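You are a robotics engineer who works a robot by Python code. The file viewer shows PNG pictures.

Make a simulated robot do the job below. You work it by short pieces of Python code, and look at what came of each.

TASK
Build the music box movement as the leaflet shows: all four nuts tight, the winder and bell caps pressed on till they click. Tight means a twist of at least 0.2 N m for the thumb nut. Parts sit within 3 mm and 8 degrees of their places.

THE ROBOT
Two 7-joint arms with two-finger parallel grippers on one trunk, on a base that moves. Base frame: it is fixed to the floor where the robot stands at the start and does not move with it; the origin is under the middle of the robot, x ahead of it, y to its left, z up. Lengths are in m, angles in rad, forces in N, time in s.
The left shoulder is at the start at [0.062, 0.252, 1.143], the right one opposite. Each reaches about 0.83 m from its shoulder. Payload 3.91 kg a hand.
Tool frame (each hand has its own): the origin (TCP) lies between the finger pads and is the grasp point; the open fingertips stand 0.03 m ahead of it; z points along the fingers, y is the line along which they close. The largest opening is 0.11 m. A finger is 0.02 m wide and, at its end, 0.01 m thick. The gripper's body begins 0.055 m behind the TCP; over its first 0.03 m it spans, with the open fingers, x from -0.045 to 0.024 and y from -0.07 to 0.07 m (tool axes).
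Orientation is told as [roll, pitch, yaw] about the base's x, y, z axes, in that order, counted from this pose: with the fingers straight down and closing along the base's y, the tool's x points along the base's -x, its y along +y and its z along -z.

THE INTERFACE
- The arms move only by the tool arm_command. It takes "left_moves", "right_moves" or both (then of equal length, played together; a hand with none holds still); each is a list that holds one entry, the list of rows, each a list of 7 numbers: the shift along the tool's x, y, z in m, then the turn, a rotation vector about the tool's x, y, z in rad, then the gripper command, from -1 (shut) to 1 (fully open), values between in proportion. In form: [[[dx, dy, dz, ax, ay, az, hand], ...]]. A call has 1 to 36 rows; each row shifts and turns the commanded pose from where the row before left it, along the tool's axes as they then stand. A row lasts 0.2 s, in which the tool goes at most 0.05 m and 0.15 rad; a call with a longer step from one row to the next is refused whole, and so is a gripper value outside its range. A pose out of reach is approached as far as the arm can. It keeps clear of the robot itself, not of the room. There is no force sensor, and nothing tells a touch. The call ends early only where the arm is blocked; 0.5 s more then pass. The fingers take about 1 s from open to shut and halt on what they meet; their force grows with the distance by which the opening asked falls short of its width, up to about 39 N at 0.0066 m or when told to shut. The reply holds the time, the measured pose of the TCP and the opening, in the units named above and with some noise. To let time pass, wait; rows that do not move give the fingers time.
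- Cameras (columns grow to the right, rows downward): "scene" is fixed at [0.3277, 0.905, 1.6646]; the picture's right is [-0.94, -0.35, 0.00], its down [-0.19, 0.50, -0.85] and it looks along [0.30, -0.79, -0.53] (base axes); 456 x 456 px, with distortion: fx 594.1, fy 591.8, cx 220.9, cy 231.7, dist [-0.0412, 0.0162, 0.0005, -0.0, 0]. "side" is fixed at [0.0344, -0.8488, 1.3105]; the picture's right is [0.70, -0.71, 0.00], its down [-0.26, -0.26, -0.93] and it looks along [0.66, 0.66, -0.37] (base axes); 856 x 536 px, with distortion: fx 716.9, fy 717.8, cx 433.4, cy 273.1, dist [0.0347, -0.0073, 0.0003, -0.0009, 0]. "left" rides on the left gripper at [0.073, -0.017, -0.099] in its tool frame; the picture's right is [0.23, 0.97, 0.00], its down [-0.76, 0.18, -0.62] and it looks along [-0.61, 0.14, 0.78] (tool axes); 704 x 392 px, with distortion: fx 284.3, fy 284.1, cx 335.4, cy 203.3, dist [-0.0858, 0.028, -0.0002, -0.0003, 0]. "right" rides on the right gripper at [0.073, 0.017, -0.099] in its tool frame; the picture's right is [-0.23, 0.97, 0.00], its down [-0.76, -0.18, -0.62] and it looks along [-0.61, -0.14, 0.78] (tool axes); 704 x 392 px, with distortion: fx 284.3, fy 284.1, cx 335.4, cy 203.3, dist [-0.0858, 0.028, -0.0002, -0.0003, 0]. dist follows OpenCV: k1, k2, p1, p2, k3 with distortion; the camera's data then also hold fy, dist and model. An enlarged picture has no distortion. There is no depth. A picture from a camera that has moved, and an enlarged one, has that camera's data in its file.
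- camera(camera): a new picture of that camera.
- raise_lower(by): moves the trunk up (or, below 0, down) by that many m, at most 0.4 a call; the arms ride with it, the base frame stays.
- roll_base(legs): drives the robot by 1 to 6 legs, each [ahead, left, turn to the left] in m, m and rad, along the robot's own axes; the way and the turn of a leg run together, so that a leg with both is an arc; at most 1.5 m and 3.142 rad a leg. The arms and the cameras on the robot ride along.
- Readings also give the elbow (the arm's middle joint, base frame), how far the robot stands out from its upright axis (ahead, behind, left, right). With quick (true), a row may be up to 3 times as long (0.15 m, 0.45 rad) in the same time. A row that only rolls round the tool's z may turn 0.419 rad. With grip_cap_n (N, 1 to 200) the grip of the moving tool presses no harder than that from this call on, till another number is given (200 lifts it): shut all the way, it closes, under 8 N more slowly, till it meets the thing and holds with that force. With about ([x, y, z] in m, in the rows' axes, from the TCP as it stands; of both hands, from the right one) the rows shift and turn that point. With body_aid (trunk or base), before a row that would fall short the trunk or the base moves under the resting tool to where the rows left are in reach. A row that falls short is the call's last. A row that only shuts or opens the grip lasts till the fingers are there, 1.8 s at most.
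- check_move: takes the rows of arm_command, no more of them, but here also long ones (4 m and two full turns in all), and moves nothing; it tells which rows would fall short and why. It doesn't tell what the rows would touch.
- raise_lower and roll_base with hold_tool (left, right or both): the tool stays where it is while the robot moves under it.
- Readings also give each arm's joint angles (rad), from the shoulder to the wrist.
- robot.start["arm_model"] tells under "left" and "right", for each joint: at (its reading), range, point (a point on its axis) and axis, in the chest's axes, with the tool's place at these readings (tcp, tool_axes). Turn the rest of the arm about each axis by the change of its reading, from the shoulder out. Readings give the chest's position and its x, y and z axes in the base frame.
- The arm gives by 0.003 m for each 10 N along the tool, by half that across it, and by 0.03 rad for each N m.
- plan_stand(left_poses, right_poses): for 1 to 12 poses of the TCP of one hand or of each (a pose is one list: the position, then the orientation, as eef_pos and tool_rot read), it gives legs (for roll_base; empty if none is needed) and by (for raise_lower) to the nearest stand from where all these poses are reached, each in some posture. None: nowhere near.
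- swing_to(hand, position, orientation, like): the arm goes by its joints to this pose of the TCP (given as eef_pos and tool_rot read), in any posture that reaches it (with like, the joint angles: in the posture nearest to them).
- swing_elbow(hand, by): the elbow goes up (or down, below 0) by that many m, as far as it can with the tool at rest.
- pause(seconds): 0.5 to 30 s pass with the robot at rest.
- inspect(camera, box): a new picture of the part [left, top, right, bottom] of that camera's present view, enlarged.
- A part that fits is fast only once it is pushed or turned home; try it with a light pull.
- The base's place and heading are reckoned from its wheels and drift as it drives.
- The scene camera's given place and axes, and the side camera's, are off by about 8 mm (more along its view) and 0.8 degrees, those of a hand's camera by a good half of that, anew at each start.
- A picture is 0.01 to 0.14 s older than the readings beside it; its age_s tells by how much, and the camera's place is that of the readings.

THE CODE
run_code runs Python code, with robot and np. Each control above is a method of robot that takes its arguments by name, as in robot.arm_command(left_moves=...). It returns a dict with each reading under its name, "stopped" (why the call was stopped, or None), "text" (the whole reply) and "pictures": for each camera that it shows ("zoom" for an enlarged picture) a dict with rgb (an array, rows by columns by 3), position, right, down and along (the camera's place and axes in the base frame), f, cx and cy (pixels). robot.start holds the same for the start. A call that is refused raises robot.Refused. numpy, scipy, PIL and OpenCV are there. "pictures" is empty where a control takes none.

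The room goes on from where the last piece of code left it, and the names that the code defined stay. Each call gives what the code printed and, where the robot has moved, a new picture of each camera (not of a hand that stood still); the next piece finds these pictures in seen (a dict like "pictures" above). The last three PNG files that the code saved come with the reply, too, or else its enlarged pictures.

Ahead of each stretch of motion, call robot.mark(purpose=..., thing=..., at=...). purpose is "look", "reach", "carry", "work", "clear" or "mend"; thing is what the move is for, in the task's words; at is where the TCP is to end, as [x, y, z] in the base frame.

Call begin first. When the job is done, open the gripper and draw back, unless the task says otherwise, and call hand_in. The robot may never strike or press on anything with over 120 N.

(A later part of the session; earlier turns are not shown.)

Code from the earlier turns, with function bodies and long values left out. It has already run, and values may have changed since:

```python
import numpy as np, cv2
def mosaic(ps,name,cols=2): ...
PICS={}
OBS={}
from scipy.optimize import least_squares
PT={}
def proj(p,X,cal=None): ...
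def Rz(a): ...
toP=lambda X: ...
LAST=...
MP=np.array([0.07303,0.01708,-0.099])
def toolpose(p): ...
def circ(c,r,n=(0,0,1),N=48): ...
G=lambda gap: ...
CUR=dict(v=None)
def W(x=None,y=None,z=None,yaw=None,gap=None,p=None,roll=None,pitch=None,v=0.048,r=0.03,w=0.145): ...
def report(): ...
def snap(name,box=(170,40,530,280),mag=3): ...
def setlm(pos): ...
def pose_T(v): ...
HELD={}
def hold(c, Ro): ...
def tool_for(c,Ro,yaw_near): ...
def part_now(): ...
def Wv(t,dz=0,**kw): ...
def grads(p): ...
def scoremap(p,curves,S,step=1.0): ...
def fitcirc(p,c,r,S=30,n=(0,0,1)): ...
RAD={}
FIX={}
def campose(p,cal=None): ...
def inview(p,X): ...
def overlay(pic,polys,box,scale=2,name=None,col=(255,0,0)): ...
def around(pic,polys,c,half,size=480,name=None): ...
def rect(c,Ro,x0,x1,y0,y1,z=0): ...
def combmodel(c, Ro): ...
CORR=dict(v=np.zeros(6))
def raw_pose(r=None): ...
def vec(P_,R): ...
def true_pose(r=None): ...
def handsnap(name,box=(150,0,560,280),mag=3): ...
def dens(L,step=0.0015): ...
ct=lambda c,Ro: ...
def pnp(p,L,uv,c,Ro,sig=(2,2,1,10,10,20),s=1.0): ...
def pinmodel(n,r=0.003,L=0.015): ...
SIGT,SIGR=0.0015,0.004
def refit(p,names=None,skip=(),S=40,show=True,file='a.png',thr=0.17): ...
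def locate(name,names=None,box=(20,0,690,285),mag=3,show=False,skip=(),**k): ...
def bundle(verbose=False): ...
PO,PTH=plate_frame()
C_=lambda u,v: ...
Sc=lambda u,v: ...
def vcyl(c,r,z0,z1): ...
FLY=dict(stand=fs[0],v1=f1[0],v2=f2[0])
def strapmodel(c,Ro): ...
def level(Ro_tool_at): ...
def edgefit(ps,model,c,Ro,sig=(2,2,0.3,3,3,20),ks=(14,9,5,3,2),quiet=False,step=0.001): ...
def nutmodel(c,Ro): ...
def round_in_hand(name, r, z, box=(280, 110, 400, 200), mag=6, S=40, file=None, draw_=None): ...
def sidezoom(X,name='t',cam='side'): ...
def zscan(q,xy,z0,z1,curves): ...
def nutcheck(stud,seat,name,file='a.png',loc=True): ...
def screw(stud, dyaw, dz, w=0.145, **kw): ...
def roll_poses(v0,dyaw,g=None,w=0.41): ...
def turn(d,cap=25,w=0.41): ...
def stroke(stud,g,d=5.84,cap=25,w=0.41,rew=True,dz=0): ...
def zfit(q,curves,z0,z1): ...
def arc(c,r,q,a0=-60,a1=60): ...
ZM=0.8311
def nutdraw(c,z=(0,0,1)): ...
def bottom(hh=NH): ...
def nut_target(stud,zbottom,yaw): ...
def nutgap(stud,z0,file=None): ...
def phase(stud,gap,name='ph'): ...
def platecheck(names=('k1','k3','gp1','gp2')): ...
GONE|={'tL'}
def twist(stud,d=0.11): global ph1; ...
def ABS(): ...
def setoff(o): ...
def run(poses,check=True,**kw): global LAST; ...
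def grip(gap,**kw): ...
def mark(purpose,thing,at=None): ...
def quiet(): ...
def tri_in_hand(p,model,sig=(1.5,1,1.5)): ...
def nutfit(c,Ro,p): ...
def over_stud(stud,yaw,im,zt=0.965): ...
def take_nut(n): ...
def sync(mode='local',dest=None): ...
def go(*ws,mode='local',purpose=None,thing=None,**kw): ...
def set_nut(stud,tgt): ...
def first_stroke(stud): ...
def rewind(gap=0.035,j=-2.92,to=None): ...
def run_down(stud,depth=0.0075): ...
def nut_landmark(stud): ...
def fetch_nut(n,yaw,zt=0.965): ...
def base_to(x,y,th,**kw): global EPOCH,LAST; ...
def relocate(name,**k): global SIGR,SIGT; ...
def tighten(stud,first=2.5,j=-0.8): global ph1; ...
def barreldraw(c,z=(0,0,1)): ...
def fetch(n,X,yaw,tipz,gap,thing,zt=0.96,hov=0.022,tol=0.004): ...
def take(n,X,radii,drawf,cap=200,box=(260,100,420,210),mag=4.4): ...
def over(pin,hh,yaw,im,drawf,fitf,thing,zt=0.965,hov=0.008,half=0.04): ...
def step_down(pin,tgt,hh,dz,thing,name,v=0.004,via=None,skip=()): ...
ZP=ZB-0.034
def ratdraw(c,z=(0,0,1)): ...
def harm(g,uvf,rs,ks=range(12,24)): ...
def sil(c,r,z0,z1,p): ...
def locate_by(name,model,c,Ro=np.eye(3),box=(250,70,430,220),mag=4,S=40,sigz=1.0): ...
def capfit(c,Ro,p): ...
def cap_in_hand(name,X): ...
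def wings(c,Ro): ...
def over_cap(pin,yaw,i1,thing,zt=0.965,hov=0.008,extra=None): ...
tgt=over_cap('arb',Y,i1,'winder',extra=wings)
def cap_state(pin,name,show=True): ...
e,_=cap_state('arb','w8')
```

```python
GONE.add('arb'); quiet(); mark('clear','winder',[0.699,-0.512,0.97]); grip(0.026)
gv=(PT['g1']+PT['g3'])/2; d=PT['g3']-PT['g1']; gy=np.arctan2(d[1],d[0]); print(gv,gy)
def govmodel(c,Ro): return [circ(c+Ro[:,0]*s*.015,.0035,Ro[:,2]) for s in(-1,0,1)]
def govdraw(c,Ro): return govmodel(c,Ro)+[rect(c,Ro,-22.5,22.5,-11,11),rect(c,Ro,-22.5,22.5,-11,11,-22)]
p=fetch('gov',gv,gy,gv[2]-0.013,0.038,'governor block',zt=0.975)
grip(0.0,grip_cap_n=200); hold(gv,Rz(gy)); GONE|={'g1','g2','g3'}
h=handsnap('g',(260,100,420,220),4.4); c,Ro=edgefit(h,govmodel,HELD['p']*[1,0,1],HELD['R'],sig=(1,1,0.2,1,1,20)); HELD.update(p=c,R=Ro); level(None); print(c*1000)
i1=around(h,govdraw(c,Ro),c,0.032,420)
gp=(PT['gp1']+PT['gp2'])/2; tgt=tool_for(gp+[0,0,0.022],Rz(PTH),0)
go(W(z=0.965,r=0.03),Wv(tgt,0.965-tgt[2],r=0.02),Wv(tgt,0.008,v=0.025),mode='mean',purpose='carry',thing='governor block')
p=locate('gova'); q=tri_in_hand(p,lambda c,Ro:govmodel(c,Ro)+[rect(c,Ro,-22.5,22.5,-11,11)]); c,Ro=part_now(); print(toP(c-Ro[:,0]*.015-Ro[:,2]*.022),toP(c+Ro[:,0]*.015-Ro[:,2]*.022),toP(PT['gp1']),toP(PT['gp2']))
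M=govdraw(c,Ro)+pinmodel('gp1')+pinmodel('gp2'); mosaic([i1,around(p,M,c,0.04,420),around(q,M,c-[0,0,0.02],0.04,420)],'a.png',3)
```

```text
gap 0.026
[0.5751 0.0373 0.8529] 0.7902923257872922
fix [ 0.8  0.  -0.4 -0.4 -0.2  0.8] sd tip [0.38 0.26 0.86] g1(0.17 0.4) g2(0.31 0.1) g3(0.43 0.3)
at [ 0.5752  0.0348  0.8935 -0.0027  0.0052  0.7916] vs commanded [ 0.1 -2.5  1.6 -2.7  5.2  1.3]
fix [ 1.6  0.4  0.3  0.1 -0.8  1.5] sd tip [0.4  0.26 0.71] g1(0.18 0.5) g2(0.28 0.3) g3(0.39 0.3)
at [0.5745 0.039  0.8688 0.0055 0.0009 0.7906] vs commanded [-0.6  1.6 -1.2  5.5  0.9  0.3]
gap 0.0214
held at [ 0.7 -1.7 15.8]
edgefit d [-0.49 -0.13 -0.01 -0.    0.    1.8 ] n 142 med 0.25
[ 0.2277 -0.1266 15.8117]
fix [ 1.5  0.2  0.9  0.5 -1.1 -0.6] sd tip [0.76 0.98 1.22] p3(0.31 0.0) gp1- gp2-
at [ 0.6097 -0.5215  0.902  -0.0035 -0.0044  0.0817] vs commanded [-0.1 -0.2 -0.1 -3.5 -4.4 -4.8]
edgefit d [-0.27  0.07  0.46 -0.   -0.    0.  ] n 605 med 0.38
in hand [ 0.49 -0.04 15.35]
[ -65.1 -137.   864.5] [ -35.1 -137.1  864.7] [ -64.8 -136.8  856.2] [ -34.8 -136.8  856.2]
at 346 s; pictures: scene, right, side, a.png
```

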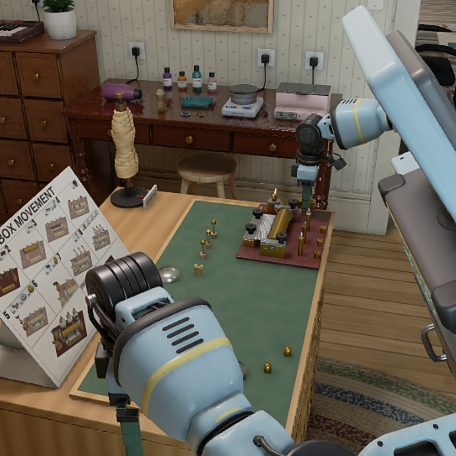

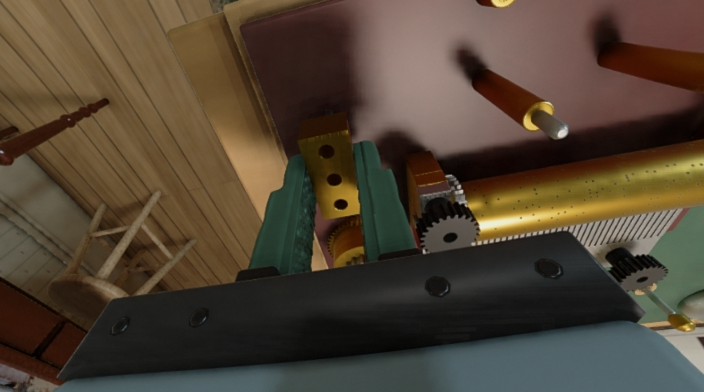

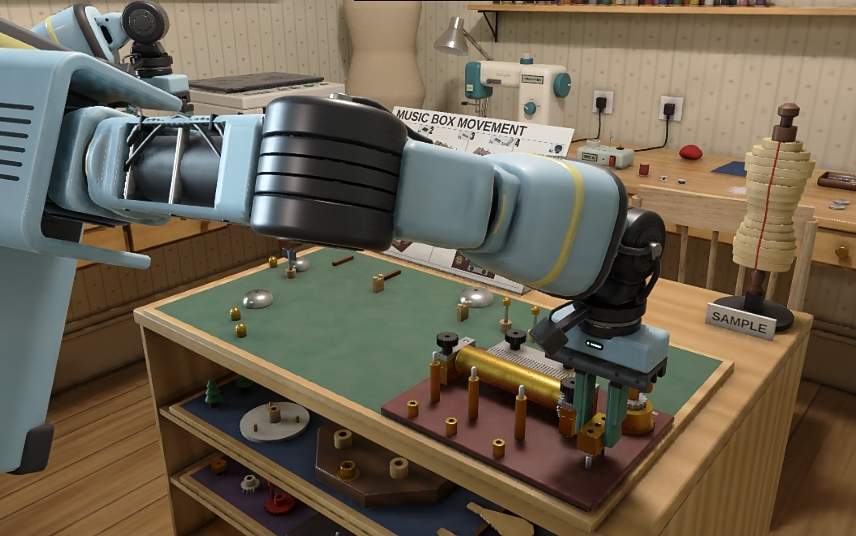

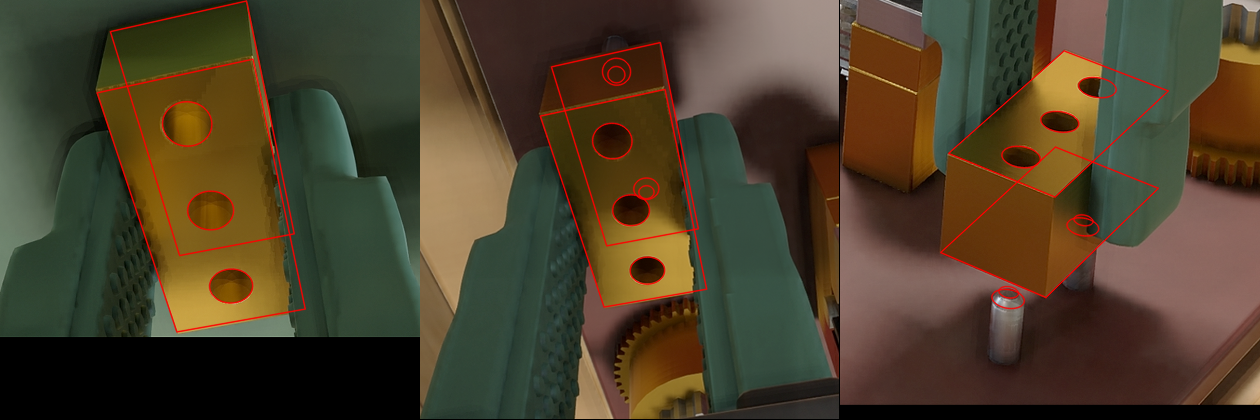

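```python
def inview(p,X):
    uv=proj(p,X); H_,Wd=p['rgb'].shape[:2]
    if not(12<uv[0]<Wd-12 and 12<uv[1]<H_-12) or p['rgb'][int(uv[1]),int(uv[0])].sum()==0: return False
    if p['cam']!='right': return True
    P_,R=toolpose(p); Y_=R.T@(X-P_); g=LAST['right_finger_gap']/2
    if Y_[2]<-0.05: return False
    for z in np.linspace(-0.055,min(0.031,Y_[2]),30):
        q=MP+(Y_-MP)*(z-MP[2])/(Y_[2]-MP[2])
        if z<-0.0549 and q[0]<0.0245: return False
        if abs(q[0])<0.0115 and g-0.001<abs(q[1])<g+0.016: return False
    return True
def fuse(p,model,cams=('side',),ks=(9,5,3,2)):
    # hand pose from its landmarks together with the held part as the fixed cameras see it
    c,Ro=part_now(); s=p['stop']; ex=[]; Q=[]
    for cam in cams:
        q=sidezoom(c,cam=cam); c2,_=edgefit(q,model,c,Ro,sig=(1.5,1.5,1.5,.01,.01,.01),ks=ks,quiet=True,step=0.0006); ex.append((q,proj(q,c2))); Q.append(q)
    ob=[(k[1],OBS[k]) for k in OBS if k[0]==p['name']]; sg=np.repeat([SIGT,SIGR],3)
    def f(v):
        FIX[s]=v; P_,R=toolpose(p); X=P_+R@HELD['p']
        return np.r_[np.concatenate([proj(p,PT[n])-uv for n,uv in ob]+[[]])/1.0,np.concatenate([proj(q,X)-uv for q,uv in ex])/1.2,v/sg]
    r=least_squares(f,FIX[s].copy(),x_scale=0.001); FIX[s]=r.x; CORR['v']=vec(*toolpose(p))-raw_pose(); print('  fused: moved',((part_now()[0]-c)*1000).round(2),'res',np.abs(r.fun[:-6]).max().round(1)); return Q
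gm=lambda c,Ro:govmodel(c,Ro)+[rect(c,Ro,-22.5,22.5,-11,11)]
def govoff():
    c,Ro=part_now(); e=[(c+Ro[:,0]*s*.015-Ro[:,2]*.022-PT[n])*1000 for s,n in((-1,'gp1'),(1,'gp2'))]; print('off',np.round(e,2).tolist()); return np.array(e)/1000
quiet(); tgt=tool_for(gp+[0,0,0.022],Rz(PTH),0)
go(Wv(tgt,0.002,v=0.005),purpose='carry',thing='governor block'); p=locate('govb',skip=('gp1','gp2')); fuse(p,gm); e=govoff(); assert np.abs(e[:,:2]).max()<0.002
go(Wv(tgt,0.0005,v=0.0015,r=0.0005),Wv(tgt,-0.004,v=0.003),purpose='carry',thing='governor block'); p=locate('govc',skip=('gp1','gp2')); fuse(p,gm); e=govoff(); assert e[:,2].max()<-0.0025
go(Wv(tgt,ZP-gp[2]-0.0002,v=0.005),purpose='carry',thing='governor block'); p=locate('govd',skip=('gp1','gp2')); q,=fuse(p,gm); e=govoff()
gt=np.r_[gp[:2],ZP+0.022]; M=govdraw(gt,Rz(PTH)); mosaic([around(p,M,gt,0.035,420),around(q,M,gt-[0,0,0.01],0.035,420)],'a.png')
mosaic([around(k,[],FLY['stand']+[0,0,0.018],0.035,420) for k in('r14','r6','sd0')],'b.png',3)
```

```text
fix [ 1.  -0.4  0.2 -0.1 -0.6 -0.6] sd tip [0.72 0.96 1.12] p3(0.32 0.0)
at [ 0.6111 -0.5212  0.8958  0.0009  0.0082  0.0844] vs commanded [ 1.   0.1  0.2  0.9  8.2 -2.2]
  fused: moved [ 0.01  0.18 -0.31] res 0.3
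off [[0.67, 0.35, 2.04], [0.72, 0.29, 1.73]]
fix [ 2.4 -0.6  0.5 -0.  -1.1 -1.1] sd tip [0.8  1.07 1.15] p3(0.32 0.0)
at [ 0.6104 -0.5218  0.8909  0.0057 -0.0004  0.0831] vs commanded [ 0.2 -0.5  1.3  5.7 -0.4 -3.4]
  fused: moved [-0.09  0.06 -0.16] res 0.2
off [[0.11, -0.18, -2.79], [0.16, -0.29, -2.83]]
fix [ 1.1 -0.2  0.5  0.2 -0.7 -0.6] sd tip [0.83 1.07 1.01] p3(0.32 0.0)
at [ 0.6092 -0.5212  0.8801 -0.0048 -0.0027  0.0837] vs commanded [-0.9  0.   0.8 -4.8 -2.7 -2.8]
  fused: moved [ 0.08  0.24 -0.28] res 0.1
off [[-0.77, 0.17, -13.79], [-0.72, 0.09, -13.76]]
at 349 s; pictures: scene, right, side, a.png, b.png
```

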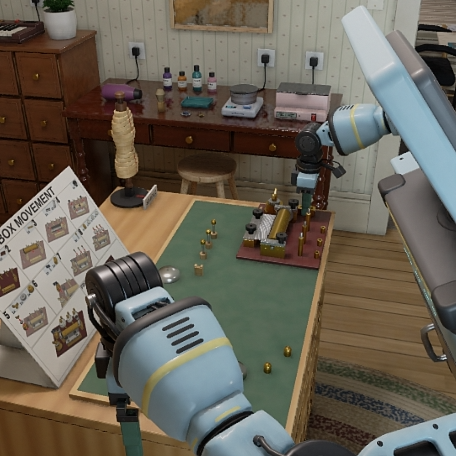

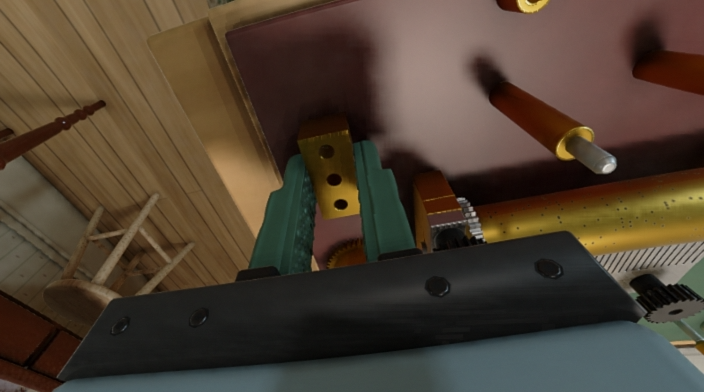

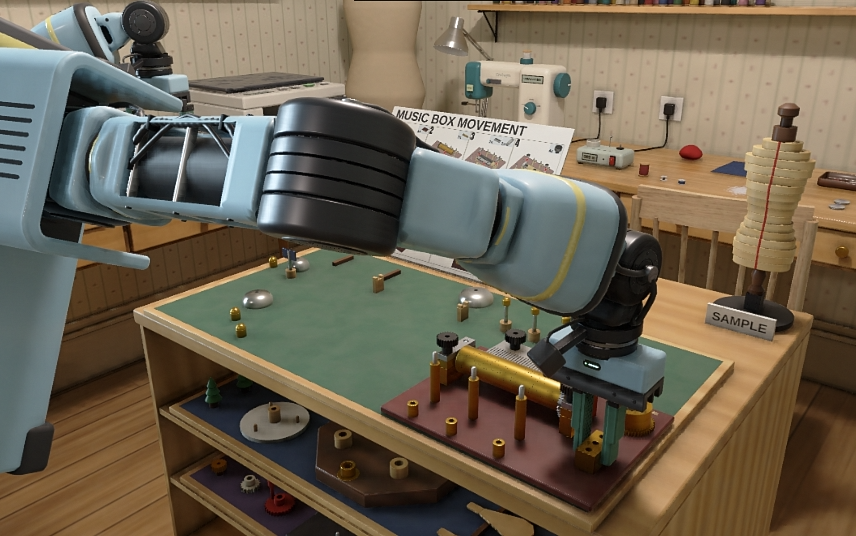

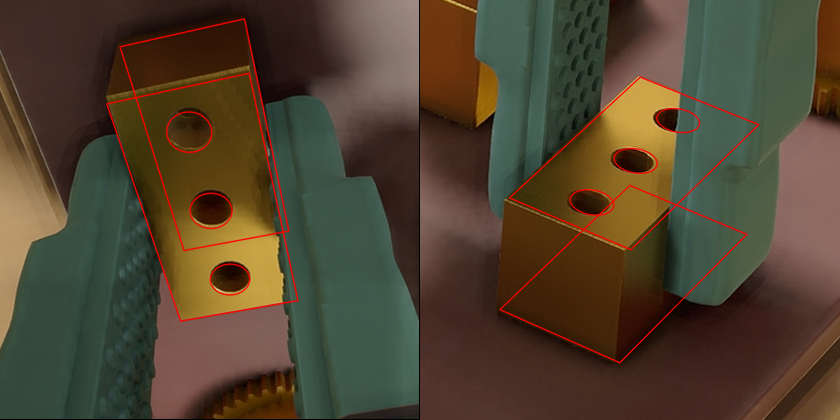

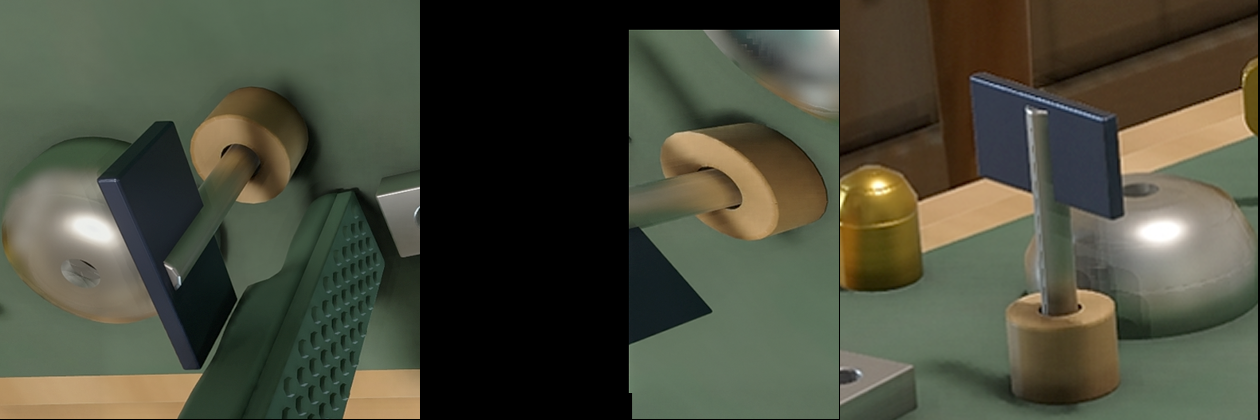

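```python
def silz(c,z,r,z0,z1,p):
    o=campose(p)[0]; d=o-(c+z*(z0+z1)/2); d-=z*(d@z); D=np.linalg.norm(d); d/=D; n=np.cross(z,d); al=r/D
    return [np.array([c+z*h+r*(s*n*np.sqrt(1-al*al)+d*al) for h in(z0,z1)]) for s in(-1,1)]
def arcz(c,z,r,p,a=75):
    o=campose(p)[0]; d=o-c; d-=z*(d@z); d/=np.linalg.norm(d); n=np.cross(z,d); t=np.radians(np.linspace(-a,a,21))[:,None]; return c+r*(np.cos(t)*d+np.sin(t)*n)
FH=0.052
def vanefit(c,Ro,p):
    s=np.sign((campose(p)[0]-c)@Ro[:,0])*1.5; f=lambda L:np.array(L)/1000@Ro.T+c; H_=FH*1000
    return [rect(c,Ro,-1.5,1.5,-17,17,H_),f([[s,-17,H_],[s,-17,H_-16],[s,-4,H_-16]]),f([[s,17,H_],[s,17,H_-16],[s,4,H_-16]])]+silz(c,Ro[:,2],.003,.016,.033,p)
d=FLY['v1']-FLY['v2']; fy=np.arctan2(-d[0],d[1]); c=np.r_[FLY['stand'][:2],ZM]
ps=[PICS[k] for k in('sd0','sc0')]; fc,fR=edgefit(ps,vanefit,c,Rz(fy),sig=(1,1,1,20,20,30),ks=(6,4,2)); print(fc,fR[:,2],np.arctan2(fR[1,0],fR[0,0]))
fy=np.arctan2(fR[1,0],fR[0,0]); top=fc+fR[:,2]*FH
quiet(); mark('clear','governor block',[0.61,-0.521,0.97]); grip(0.03); z=top[2]-0.0145+0.03
go(W(z=0.975,r=0.025),W(p=top,z=0.97,yaw=fy,roll=0,pitch=0,gap=0.048,r=0.04),W(z=z+0.026,v=0.03),mode='mean',purpose='reach',thing='fly')
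p=locate_by('f1',vanefit,fc,fR,box=(230,50,450,240)); i1=around(p,vanefit(fc,fR,p),top-[0,0,.015],0.035,420)
q=sidezoom(gt); c,_=edgefit(q,gm,gt,Rz(PTH),sig=(1,1,0.05,.1,.1,10),ks=(5,3,2)); PT['gm']=c; RAD['gm']=[3.5]; print(toP(c)); GONE|={'gp1','gp2'}
mosaic([i1,around('sd0',vanefit(fc,fR,PICS['sd0']),top-[0,0,.025],0.035,420),around(q,govdraw(c,Rz(PTH)),gt-[0,0,0.01],0.035,420)],'a.png',3)
```

```text
edgefit d [ 0.21  0.19 -0.82 -2.77  9.1  -5.91] n 295 med 0.77
[0.7048 0.1723 0.8303] [0.0091 0.0027 1.    ] 0.10298976009089275
gap 0.0302
by part: fix [0.1 0.8 0.4] score 0.21 vs commanded [ 0.  -0.1 -0.7  1.8  1.6  3.2]
edgefit d [-0.9   0.14 -0.   -0.   -0.    0.38] n 266 med 0.26
[ -50.7 -136.6  864.1]
at 354 s; pictures: scene, right, side, a.png
```

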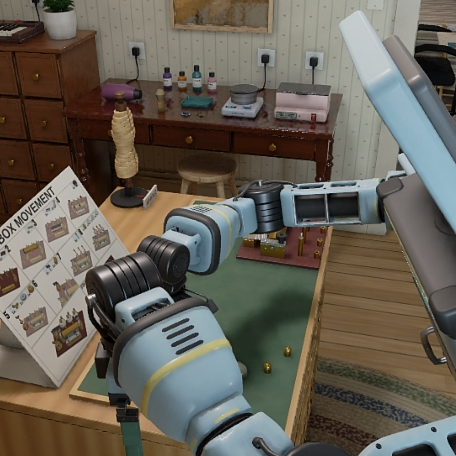

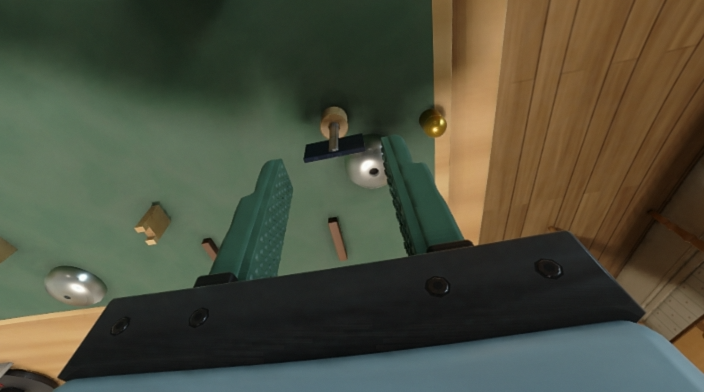

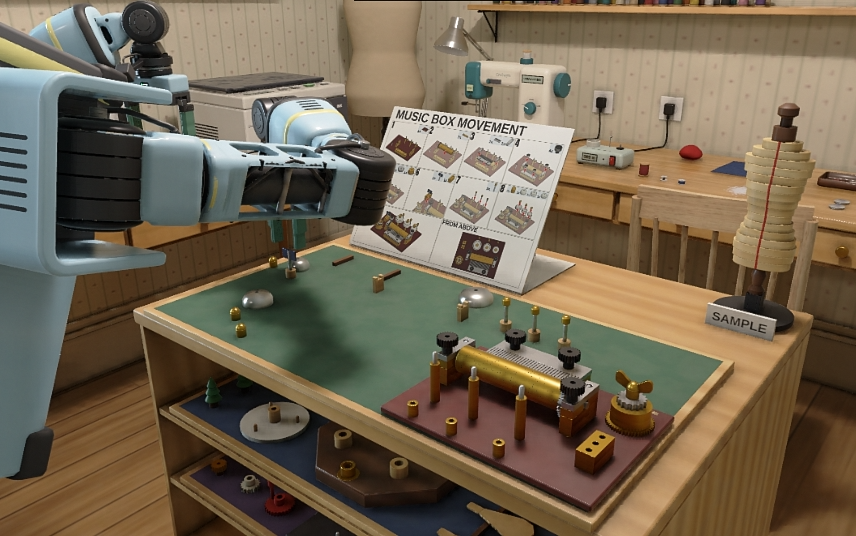

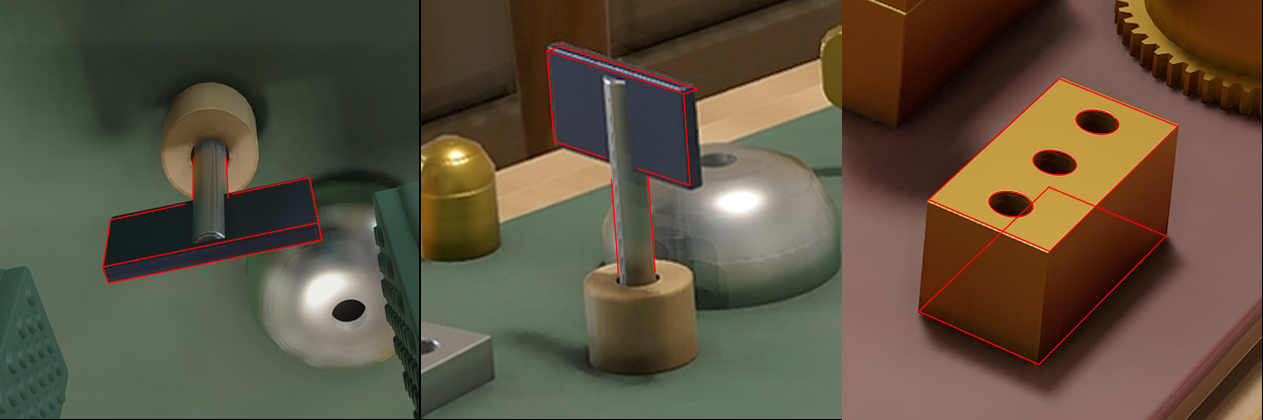

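```python
quiet(); go(W(p=top,z=z,yaw=fy,roll=0,pitch=0,v=0.012),purpose='reach',thing='fly')
p=locate_by('f2',vanefit,fc,fR,box=(230,60,450,240)); P_,R=toolpose(p); e=R.T@(top-P_); print(e*1000); assert np.abs(e[:2]).max()<0.003
grip(0.0,grip_cap_n=22); hold(fc,fR); HELD['p'][1]=0
tgt=tool_for(PT['gm'],Rz(PTH),0); tgt[3:5]=0
go(W(z=z+0.02,v=0.01,r=0.003),W(z=0.975,r=0.025),Wv(tgt,0.985-tgt[2],r=0.02),Wv(tgt,0.009,v=0.025),mode=None,purpose='carry',thing='fly')
def flyfit(c,Ro,p):
    M=vanefit(c,Ro,p); return M[:3]+silz(c,Ro[:,2],.003,.003,.033,p)+[arcz(c,Ro[:,2],.003,p,60)][:0]
def fit_held(p,model,sig,cams=('side','scene'),ks=(10,6,3,2)):
    c,Ro=part_now(); Q=[sidezoom(c+Ro[:,2]*0.02,cam=k) for k in cams]
    c2,R2=edgefit([p]+Q,model,c,Ro,sig=sig,ks=ks,step=0.0007); P_,R=pose_T(true_pose()); HELD.update(p=R.T@(c2-P_),R=R.T@R2); print('in hand',(HELD['p']*1000).round(2),'axis',(R2[:,2]*1000).round(0)); return Q
p=locate('f3'); Q=fit_held(p,flyfit,(2,2,1,30,30,30),cams=('side',)); c,Ro=part_now(); print('off',(c-PT['gm'])*1000)
mosaic([around(k,flyfit(c,Ro,k)+[circ(c,.003,Ro[:,2]),circ(PT['gm'],.0035)],c+[0,0,.02],0.04,500) for k in [p]+Q],'a.png',3)
```

```text
by part: fix [0.1 0.1 0.4] score 0.19 vs commanded [-1.  -0.7  1.6  2.2  3.3  3.7]
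[-1.1653  0.5121 17.1068]
gap 0.033
held at [-0.8  0.3 69.1]
fix [ 2.2  0.   1.4 -2.1  1.4  2.6] sd tip [0.17 0.1  0.22] uL(0.35 0.0) p2(0.30 0.5) p3(0.28 2.6) k3(0.19 0.3) ntR(0.37 0.6) gm(0.42 0.8)
at [ 0.6062 -0.523   0.9449 -0.0017  0.004   0.0847] vs commanded [-1.3 -1.4  2.7 -1.7  4.  -3.4]
edgefit d [ -0.47   0.37   0.22   8.95   9.66 -16.81] n 447 med 0.29
in hand [-0.41  0.41 68.88] axis [  19.   -3. 1000.]
off [-2.4255 -1.4609 11.9069]
at 361 s; pictures: scene, right, side, a.png
```

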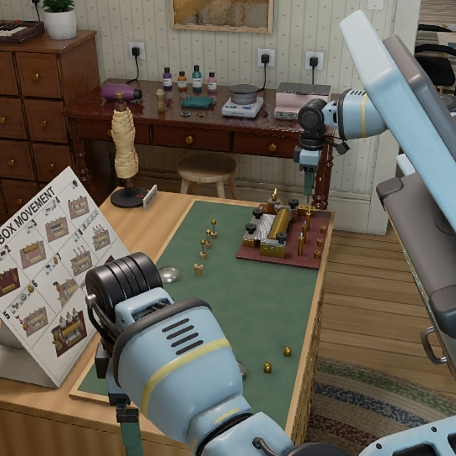

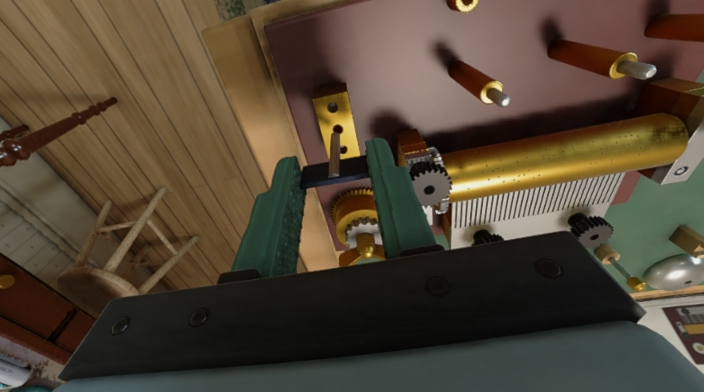

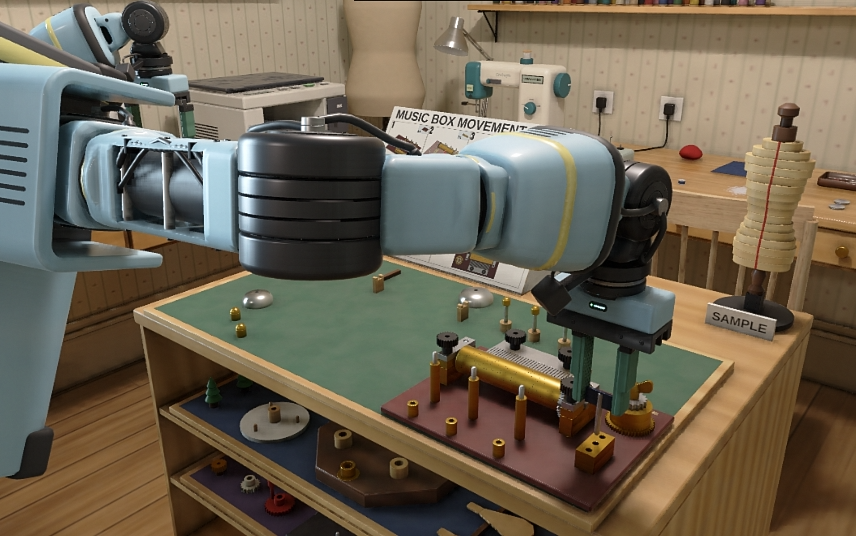

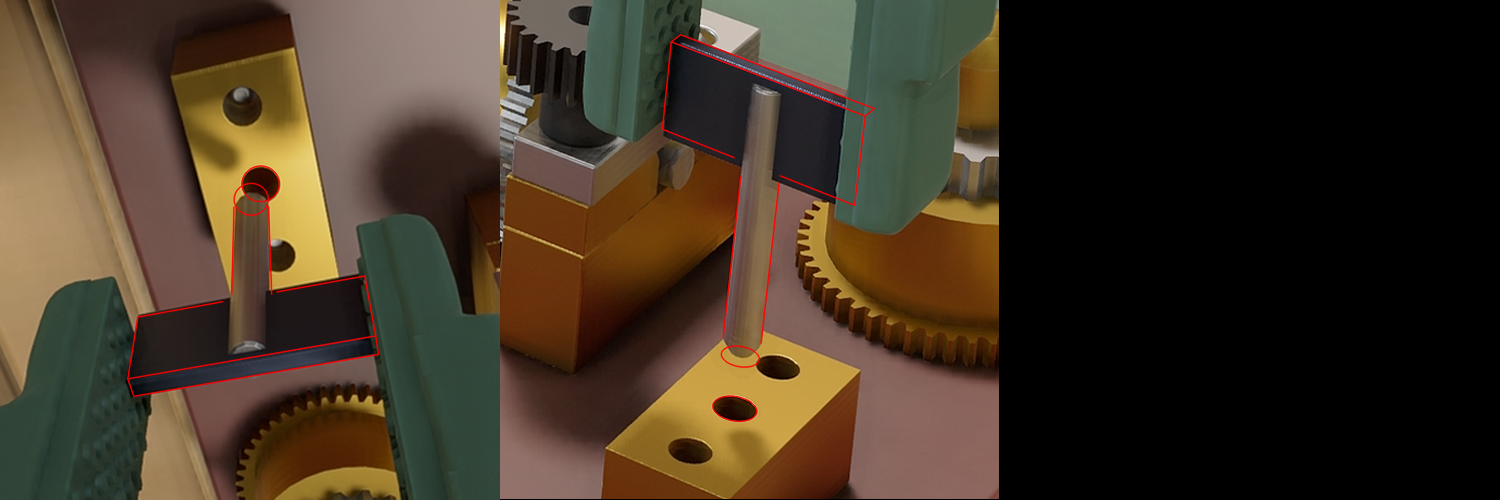

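```python
def shaft_in(hole,model,thing,name,depth,tgt):
    def st(n):
        p=locate(n); Q=fuse(p,model); c,Ro=part_now(); e=c-PT[hole]; print(n,'off',(e*1000).round(2),'axis',(Ro[:,2]*1000).round(0)); return e,p,Q
    go(Wv(tgt,0.0015,v=0.006),purpose='carry',thing=thing); e,p,Q=st(name+'1'); assert np.linalg.norm(e[:2])<0.0022
    GONE.add(hole)
    go(Wv(tgt,0.0,v=0.0015,r=0.0005),Wv(tgt,-0.005,v=0.003),purpose='carry',thing=thing); e,p,Q=st(name+'2'); assert e[2]<-0.0033
    go(Wv(tgt,-depth,v=0.005),purpose='carry',thing=thing); e,p,Q=st(name+'3'); c,Ro=part_now()
    mosaic([around(k,model(c,Ro,k),c+[0,0,.03],0.035,450) for k in [p]+Q],'a.png',3); return e
quiet(); tgt=tool_for(PT['gm'],Rz(PTH),0); print(tgt)
flyfit=lambda c,Ro,p:vanefit(c,Ro,p)[:3]+silz(c,Ro[:,2],.003,.022,.033,p)
e=shaft_in('gm',flyfit,'fly','f4',0.018,tgt)
```

```text
[ 0.6073 -0.5214  0.933  -0.0061 -0.015   0.1049]
fix [ 1.  -0.4  0.6  0.8  3.2  0.6] sd tip [0.23 0.11 0.24] p2(0.31 0.5) p3(0.26 2.1) ntR(0.37 0.4) gm(0.31 1.0)
at [ 0.6075 -0.5208  0.9342 -0.0054 -0.0141  0.1063] vs commanded [ 0.2  0.6 -0.3  0.6  0.8  1.4]
  fused: moved [ 0.05  0.14 -0.39] res 2.1
f41 off [0.16 0.75 0.8 ] axis [   2.   -3. 1000.]
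fix [ 1.1 -0.1  1.3  0.8  1.6  3.1] sd tip [0.3  0.18 0.39] p2(0.28 0.5) p3(0.26 1.7) ntR(0.37 0.6)
at [ 0.607  -0.521   0.9284 -0.0055 -0.0166  0.1089] vs commanded [-0.3  0.4  0.4  0.6 -1.6  4. ]
  fused: moved [0.08 0.04 0.05] res 1.4
f42 off [-0.12  0.46 -4.58] axis [  -2.   -0. 1000.]
fix [ 0.6  0.3  0.4  0.1 -1.1  0.6] sd tip [0.24 0.21 0.36] p3(0.30 0.1) ntR(0.37 0.1)
at [ 0.6069 -0.5213  0.9155 -0.0081 -0.016   0.0962] vs commanded [-0.4  0.   0.5 -2.  -1.  -8.7]
  fused: moved [ 0.01 -0.06  0.12] res 0.5
f43 off [ -0.33  -0.16 -17.37] axis [  -1.    2. 1000.]
at 365 s; pictures: scene, right, side, a.png
```

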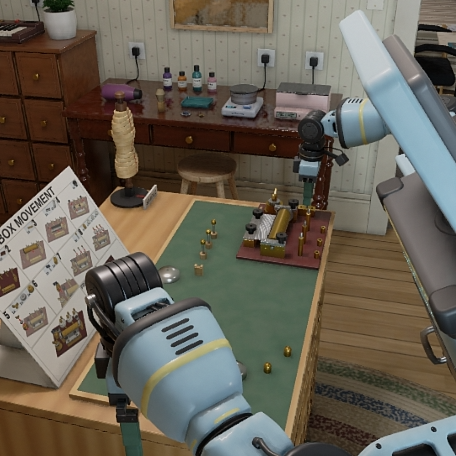

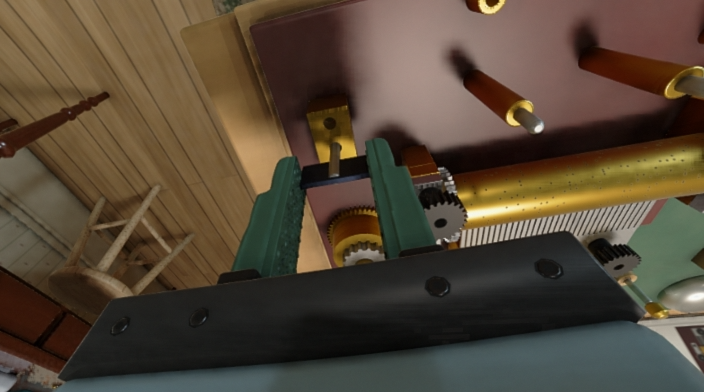

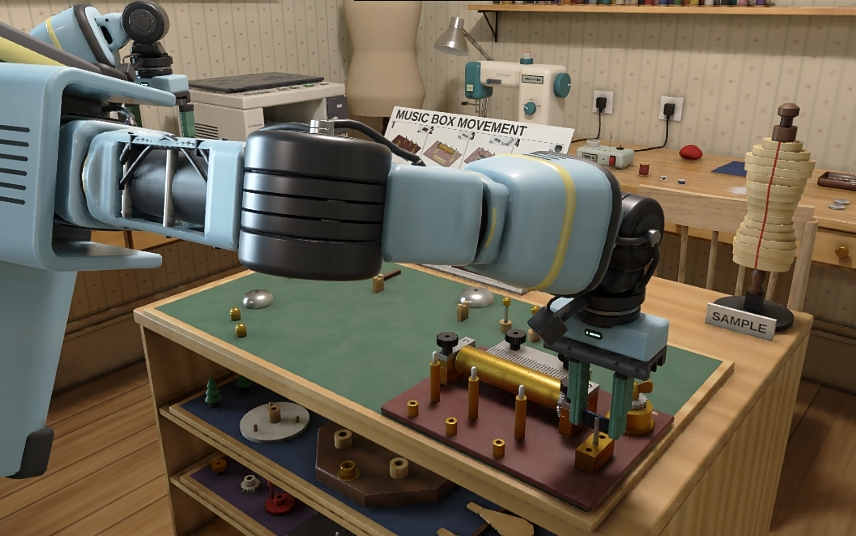

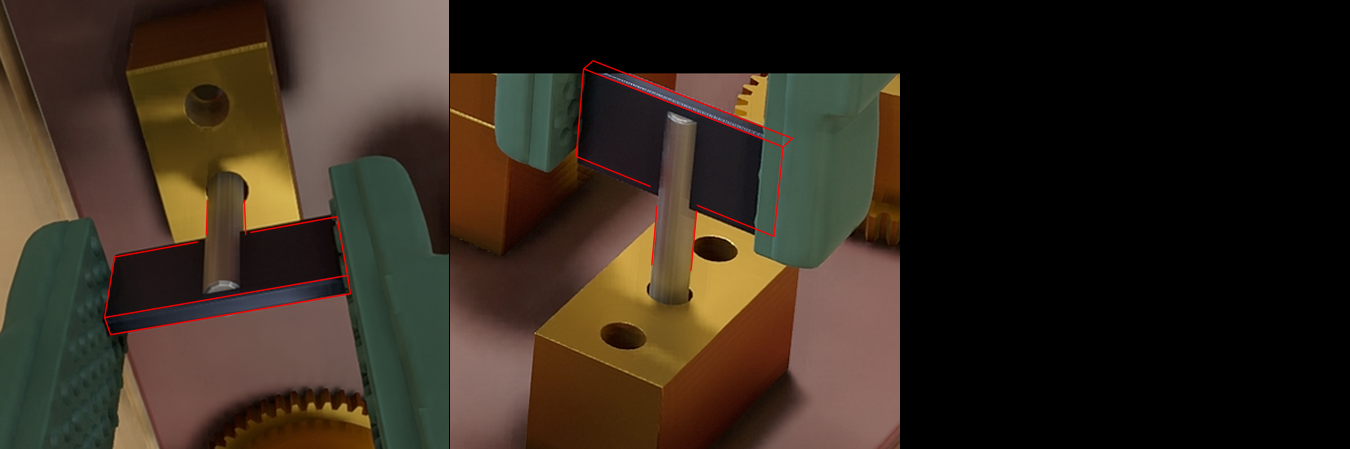

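```python
import inspect as _i
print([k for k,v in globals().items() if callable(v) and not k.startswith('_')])
print(true_pose())
print(CUR)
print(tgt)
print(PT.keys()); print(GONE)
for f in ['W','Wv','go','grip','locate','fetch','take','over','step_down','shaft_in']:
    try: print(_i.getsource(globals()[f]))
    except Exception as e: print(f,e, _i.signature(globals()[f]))
```

```text
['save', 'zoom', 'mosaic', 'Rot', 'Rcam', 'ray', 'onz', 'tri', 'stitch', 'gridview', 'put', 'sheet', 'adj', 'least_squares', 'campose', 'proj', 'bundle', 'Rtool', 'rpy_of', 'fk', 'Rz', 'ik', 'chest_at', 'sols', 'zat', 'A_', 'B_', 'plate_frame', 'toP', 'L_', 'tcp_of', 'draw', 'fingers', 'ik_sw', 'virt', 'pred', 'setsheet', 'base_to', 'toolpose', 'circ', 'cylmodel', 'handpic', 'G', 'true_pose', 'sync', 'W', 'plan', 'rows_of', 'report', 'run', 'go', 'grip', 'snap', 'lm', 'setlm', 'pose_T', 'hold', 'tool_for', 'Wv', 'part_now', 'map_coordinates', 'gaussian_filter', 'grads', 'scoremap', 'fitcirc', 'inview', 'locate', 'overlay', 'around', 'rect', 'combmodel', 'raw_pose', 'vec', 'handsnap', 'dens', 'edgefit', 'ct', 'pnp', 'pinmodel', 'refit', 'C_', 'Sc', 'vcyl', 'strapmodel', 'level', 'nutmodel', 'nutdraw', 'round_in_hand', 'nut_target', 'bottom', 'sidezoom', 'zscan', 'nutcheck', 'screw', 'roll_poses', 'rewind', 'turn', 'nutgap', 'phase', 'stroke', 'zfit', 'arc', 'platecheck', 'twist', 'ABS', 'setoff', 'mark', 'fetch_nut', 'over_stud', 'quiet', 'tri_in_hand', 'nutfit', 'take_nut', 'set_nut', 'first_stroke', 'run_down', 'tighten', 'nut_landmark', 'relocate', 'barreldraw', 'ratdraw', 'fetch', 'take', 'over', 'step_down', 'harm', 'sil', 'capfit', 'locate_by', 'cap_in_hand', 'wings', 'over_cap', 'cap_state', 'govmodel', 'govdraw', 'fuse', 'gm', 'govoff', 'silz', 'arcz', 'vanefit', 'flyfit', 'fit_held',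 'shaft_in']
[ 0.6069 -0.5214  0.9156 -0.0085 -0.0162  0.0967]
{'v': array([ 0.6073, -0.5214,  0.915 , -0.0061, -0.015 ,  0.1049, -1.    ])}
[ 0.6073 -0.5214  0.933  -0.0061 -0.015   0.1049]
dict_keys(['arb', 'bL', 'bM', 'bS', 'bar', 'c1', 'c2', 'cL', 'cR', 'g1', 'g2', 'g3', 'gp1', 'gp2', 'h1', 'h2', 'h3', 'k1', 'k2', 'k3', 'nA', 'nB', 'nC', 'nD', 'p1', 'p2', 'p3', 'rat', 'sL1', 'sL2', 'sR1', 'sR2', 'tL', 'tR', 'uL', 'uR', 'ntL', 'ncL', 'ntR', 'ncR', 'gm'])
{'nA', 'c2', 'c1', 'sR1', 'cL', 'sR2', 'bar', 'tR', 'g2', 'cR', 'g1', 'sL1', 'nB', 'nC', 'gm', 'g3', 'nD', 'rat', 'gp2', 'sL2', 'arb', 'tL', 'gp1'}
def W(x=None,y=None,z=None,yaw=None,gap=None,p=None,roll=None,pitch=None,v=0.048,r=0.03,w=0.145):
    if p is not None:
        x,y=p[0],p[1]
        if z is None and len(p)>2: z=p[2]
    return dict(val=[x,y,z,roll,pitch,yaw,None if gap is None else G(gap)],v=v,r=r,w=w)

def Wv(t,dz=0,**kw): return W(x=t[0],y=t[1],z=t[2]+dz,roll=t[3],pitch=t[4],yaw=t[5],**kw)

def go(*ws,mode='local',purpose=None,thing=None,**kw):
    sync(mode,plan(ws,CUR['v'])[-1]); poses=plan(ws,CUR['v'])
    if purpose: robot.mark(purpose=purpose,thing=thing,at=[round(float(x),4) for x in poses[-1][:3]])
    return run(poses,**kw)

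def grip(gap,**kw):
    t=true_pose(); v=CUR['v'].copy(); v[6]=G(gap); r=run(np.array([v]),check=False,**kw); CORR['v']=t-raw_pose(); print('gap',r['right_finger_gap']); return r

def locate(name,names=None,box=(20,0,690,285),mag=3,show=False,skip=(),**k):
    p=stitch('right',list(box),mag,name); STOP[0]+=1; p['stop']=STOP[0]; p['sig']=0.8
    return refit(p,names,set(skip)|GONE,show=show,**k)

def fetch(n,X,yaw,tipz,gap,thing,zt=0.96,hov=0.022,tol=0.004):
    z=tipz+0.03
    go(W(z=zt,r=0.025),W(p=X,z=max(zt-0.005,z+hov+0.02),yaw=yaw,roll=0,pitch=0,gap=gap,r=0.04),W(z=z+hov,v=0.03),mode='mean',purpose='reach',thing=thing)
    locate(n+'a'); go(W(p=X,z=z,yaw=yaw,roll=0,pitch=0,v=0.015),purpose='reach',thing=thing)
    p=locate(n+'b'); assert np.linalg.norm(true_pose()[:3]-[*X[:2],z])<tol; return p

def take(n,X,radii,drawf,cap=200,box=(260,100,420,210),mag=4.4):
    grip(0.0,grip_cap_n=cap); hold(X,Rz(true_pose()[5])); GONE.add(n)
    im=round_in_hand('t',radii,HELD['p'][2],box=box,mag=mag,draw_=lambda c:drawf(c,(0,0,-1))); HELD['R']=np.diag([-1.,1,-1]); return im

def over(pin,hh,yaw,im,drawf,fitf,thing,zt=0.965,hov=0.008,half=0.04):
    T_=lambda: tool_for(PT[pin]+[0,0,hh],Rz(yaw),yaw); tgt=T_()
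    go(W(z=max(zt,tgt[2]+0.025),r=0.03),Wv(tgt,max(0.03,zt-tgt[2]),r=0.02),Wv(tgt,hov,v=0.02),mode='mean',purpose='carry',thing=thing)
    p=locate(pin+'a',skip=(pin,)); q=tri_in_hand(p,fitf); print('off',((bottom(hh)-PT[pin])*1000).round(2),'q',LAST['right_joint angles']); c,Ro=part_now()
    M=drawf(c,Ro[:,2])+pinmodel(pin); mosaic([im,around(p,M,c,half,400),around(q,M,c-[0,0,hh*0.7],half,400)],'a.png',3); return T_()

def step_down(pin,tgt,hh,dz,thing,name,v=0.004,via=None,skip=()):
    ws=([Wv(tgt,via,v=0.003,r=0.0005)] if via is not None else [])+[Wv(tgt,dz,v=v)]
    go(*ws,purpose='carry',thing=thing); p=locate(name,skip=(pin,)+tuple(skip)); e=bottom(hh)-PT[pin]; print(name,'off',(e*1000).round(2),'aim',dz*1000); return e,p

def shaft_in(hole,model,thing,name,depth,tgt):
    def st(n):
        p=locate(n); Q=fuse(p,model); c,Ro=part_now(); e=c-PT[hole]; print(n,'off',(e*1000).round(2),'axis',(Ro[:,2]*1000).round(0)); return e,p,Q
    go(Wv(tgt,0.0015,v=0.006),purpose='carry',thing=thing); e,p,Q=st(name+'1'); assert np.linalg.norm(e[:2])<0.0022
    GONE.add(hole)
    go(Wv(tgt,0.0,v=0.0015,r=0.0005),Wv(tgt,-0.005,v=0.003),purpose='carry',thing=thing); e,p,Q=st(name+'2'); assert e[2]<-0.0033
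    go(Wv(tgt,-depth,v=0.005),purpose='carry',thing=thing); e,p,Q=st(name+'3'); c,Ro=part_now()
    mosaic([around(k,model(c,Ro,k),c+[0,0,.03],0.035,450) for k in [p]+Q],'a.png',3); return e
at 365 s; pictures: none, as the robot has not moved
```

```python
quiet()
q=sidezoom(PT['gm']+[0,0,0.01]); q2=sidezoom(PT['gm']+[0,0,0.01],cam='scene')
c,Ro=part_now()
mosaic([around(q,[],PT['gm']+[0,0,0.01],0.05,600),around(q2,[],PT['gm']+[0,0,0.01],0.05,600)],'a.png',2)
print(PT['gm'],c)
import os; print(sorted(os.listdir('.')))
```

```text
[ 0.6087 -0.5212  0.8641] [ 0.6084 -0.5214  0.8467]
['.link', '.mark', '.new', '.shown', 'a.png', 'b.png', 'c.png', 'now.json', 'pics', 'printed.txt']
at 365 s; pictures: a.png
```

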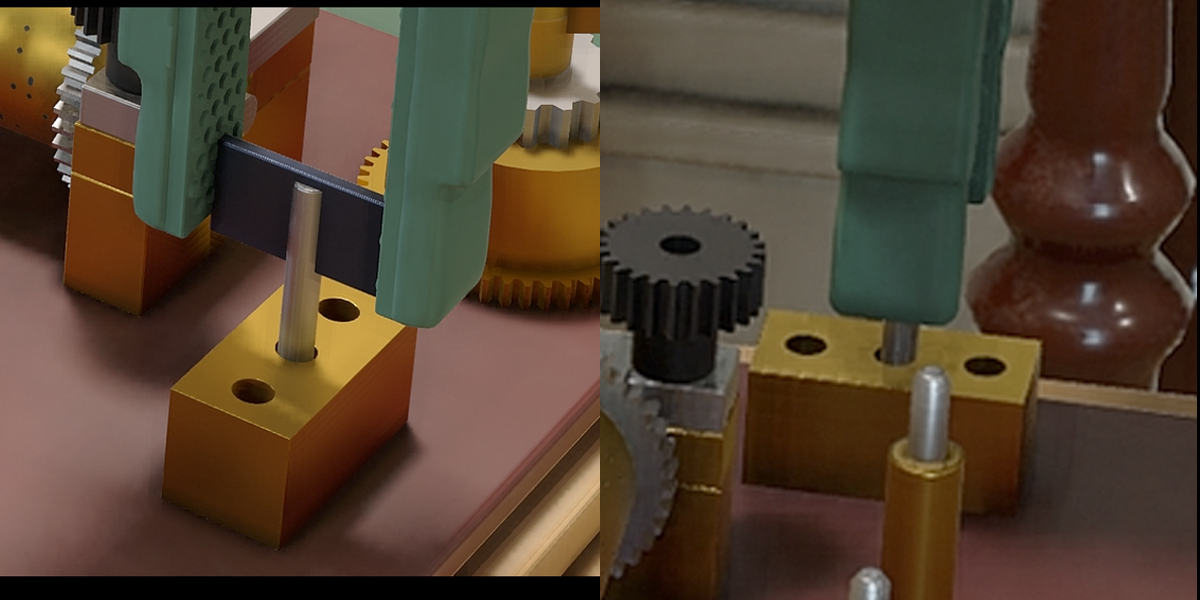

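```python
quiet()
go(Wv(tgt,-0.0215,v=0.002),mode=None,purpose='carry',thing='fly')
p=locate('fly4'); c0,Ro=part_now(); print('by hand',((c0-PT['gm'])*1000).round(2))
Q=fuse(p,flyfit); c,Ro=part_now(); print('fused',((c-PT['gm'])*1000).round(2),(Ro[:,2]*1000).round(0))
mosaic([around(k,flyfit(c,Ro,k),c+[0,0,.03],0.035,450) for k in [p]+Q],'a.png',3)
```

```text
fix [ 0.8  0.1  0.4 -0.6 -2.2  1.5] sd tip [0.24 0.21 0.36] p3(0.31 0.2) ntR(0.37 0.3)
at [ 0.6072 -0.5207  0.9115 -0.0082 -0.0111  0.0976] vs commanded [-0.1  0.7  0.  -2.2  3.9 -7.3]
by hand [ -0.32   0.47 -21.48]
  fused: moved [ 0.   -0.03  0.08] res 0.6
fused [ -0.31   0.44 -21.4 ] [   3.    3. 1000.]
at 365 s; pictures: scene, right, side, a.png
```

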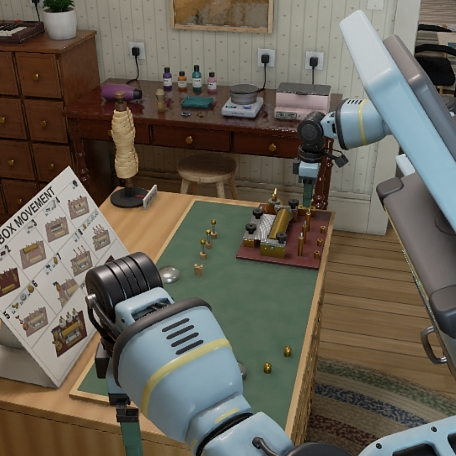

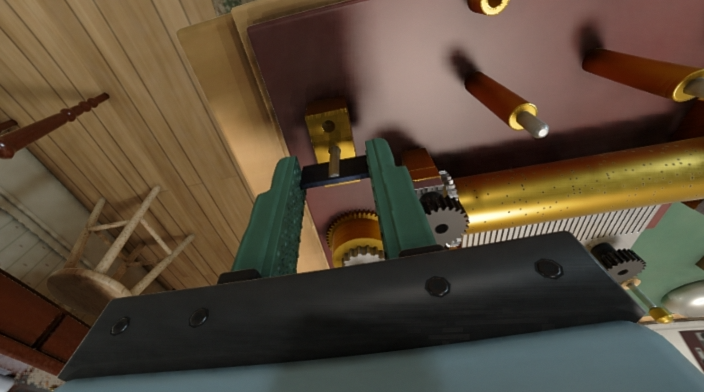

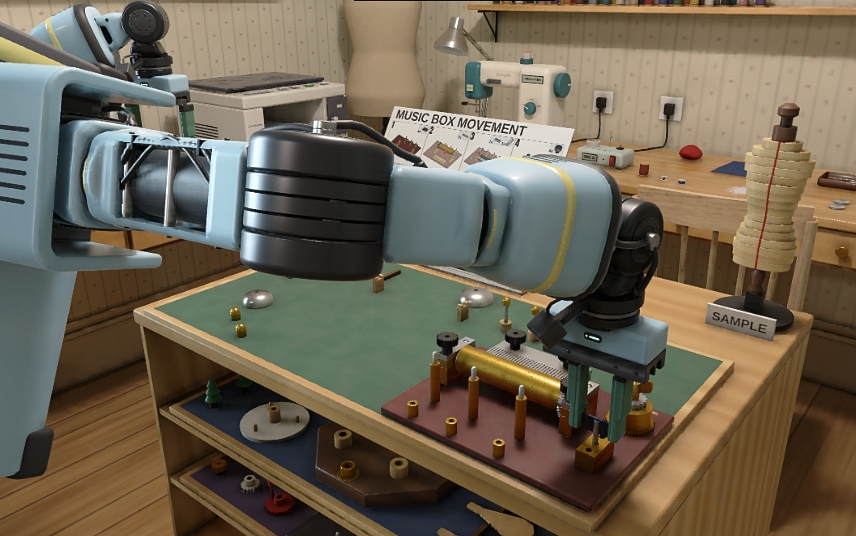

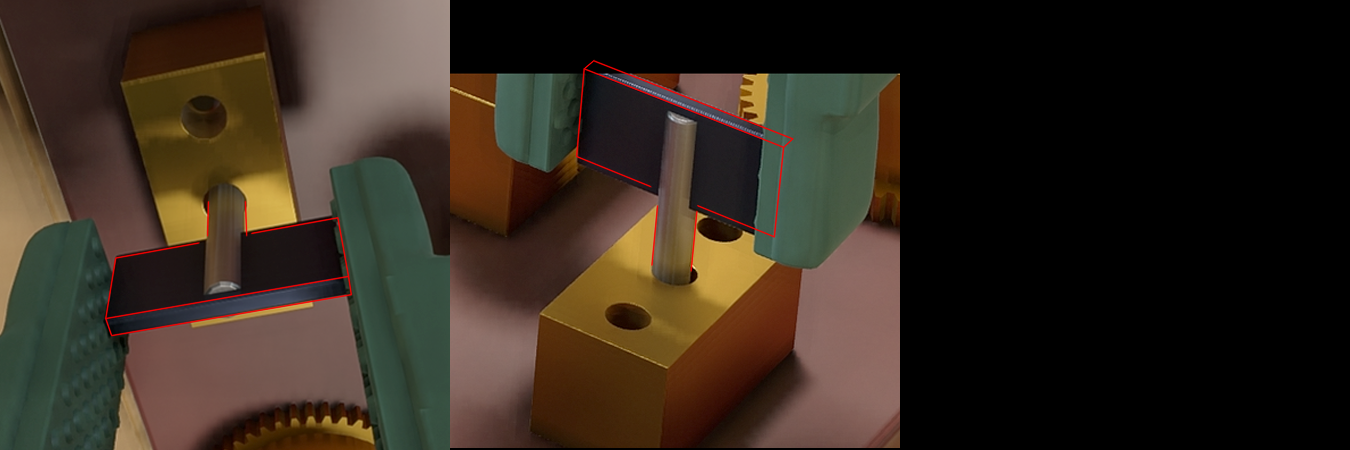

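```python
quiet()
go(Wv(tgt,-0.0235,v=0.001),mode=None,purpose='carry',thing='fly')
p=locate('fly5'); c0,Ro=part_now(); print('by hand',((c0-PT['gm'])*1000).round(2))
Q=fuse(p,flyfit); c,Ro=part_now(); print('fused',((c-PT['gm'])*1000).round(2),(Ro[:,2]*1000).round(0))
mark('clear','fly',true_pose()[:3])
grip(0.041,grip_cap_n=200)
p=locate('fly6'); q=sidezoom(c+[0,0,0.03])
mosaic([around(k,flyfit(c,Ro,k),c+[0,0,.03],0.035,450) for k in [p,q]],'a.png',2)
```

```text
fix [ 1.3 -0.7 -0.6 -0.1 -0.7  0.5] sd tip [0.21 0.14 0.26] p3(0.33 0.5) k3(0.18 0.2) ntR(0.36 0.4)
at [ 0.607  -0.5209  0.9103 -0.0081 -0.0121  0.0984] vs commanded [-0.3  0.4  0.8 -2.1  2.8 -6.4]
by hand [ -0.47   0.27 -22.66]
  fused: moved [ 0.01 -0.02  0.07] res 0.7
fused [ -0.46   0.25 -22.59] [   2.    2. 1000.]
gap 0.0409
fix [ 0.8  0.1  0.8  0.  -1.1  0. ] sd tip [0.32 0.3  0.42] p3(0.33 0.1) k3(0.19 0.0)
at [ 0.6069 -0.521   0.9089 -0.0083 -0.011   0.0959] vs commanded [-0.4  0.4 -0.6 -2.2  3.9 -9. ]
at 367 s; pictures: scene, right, side, a.png
```

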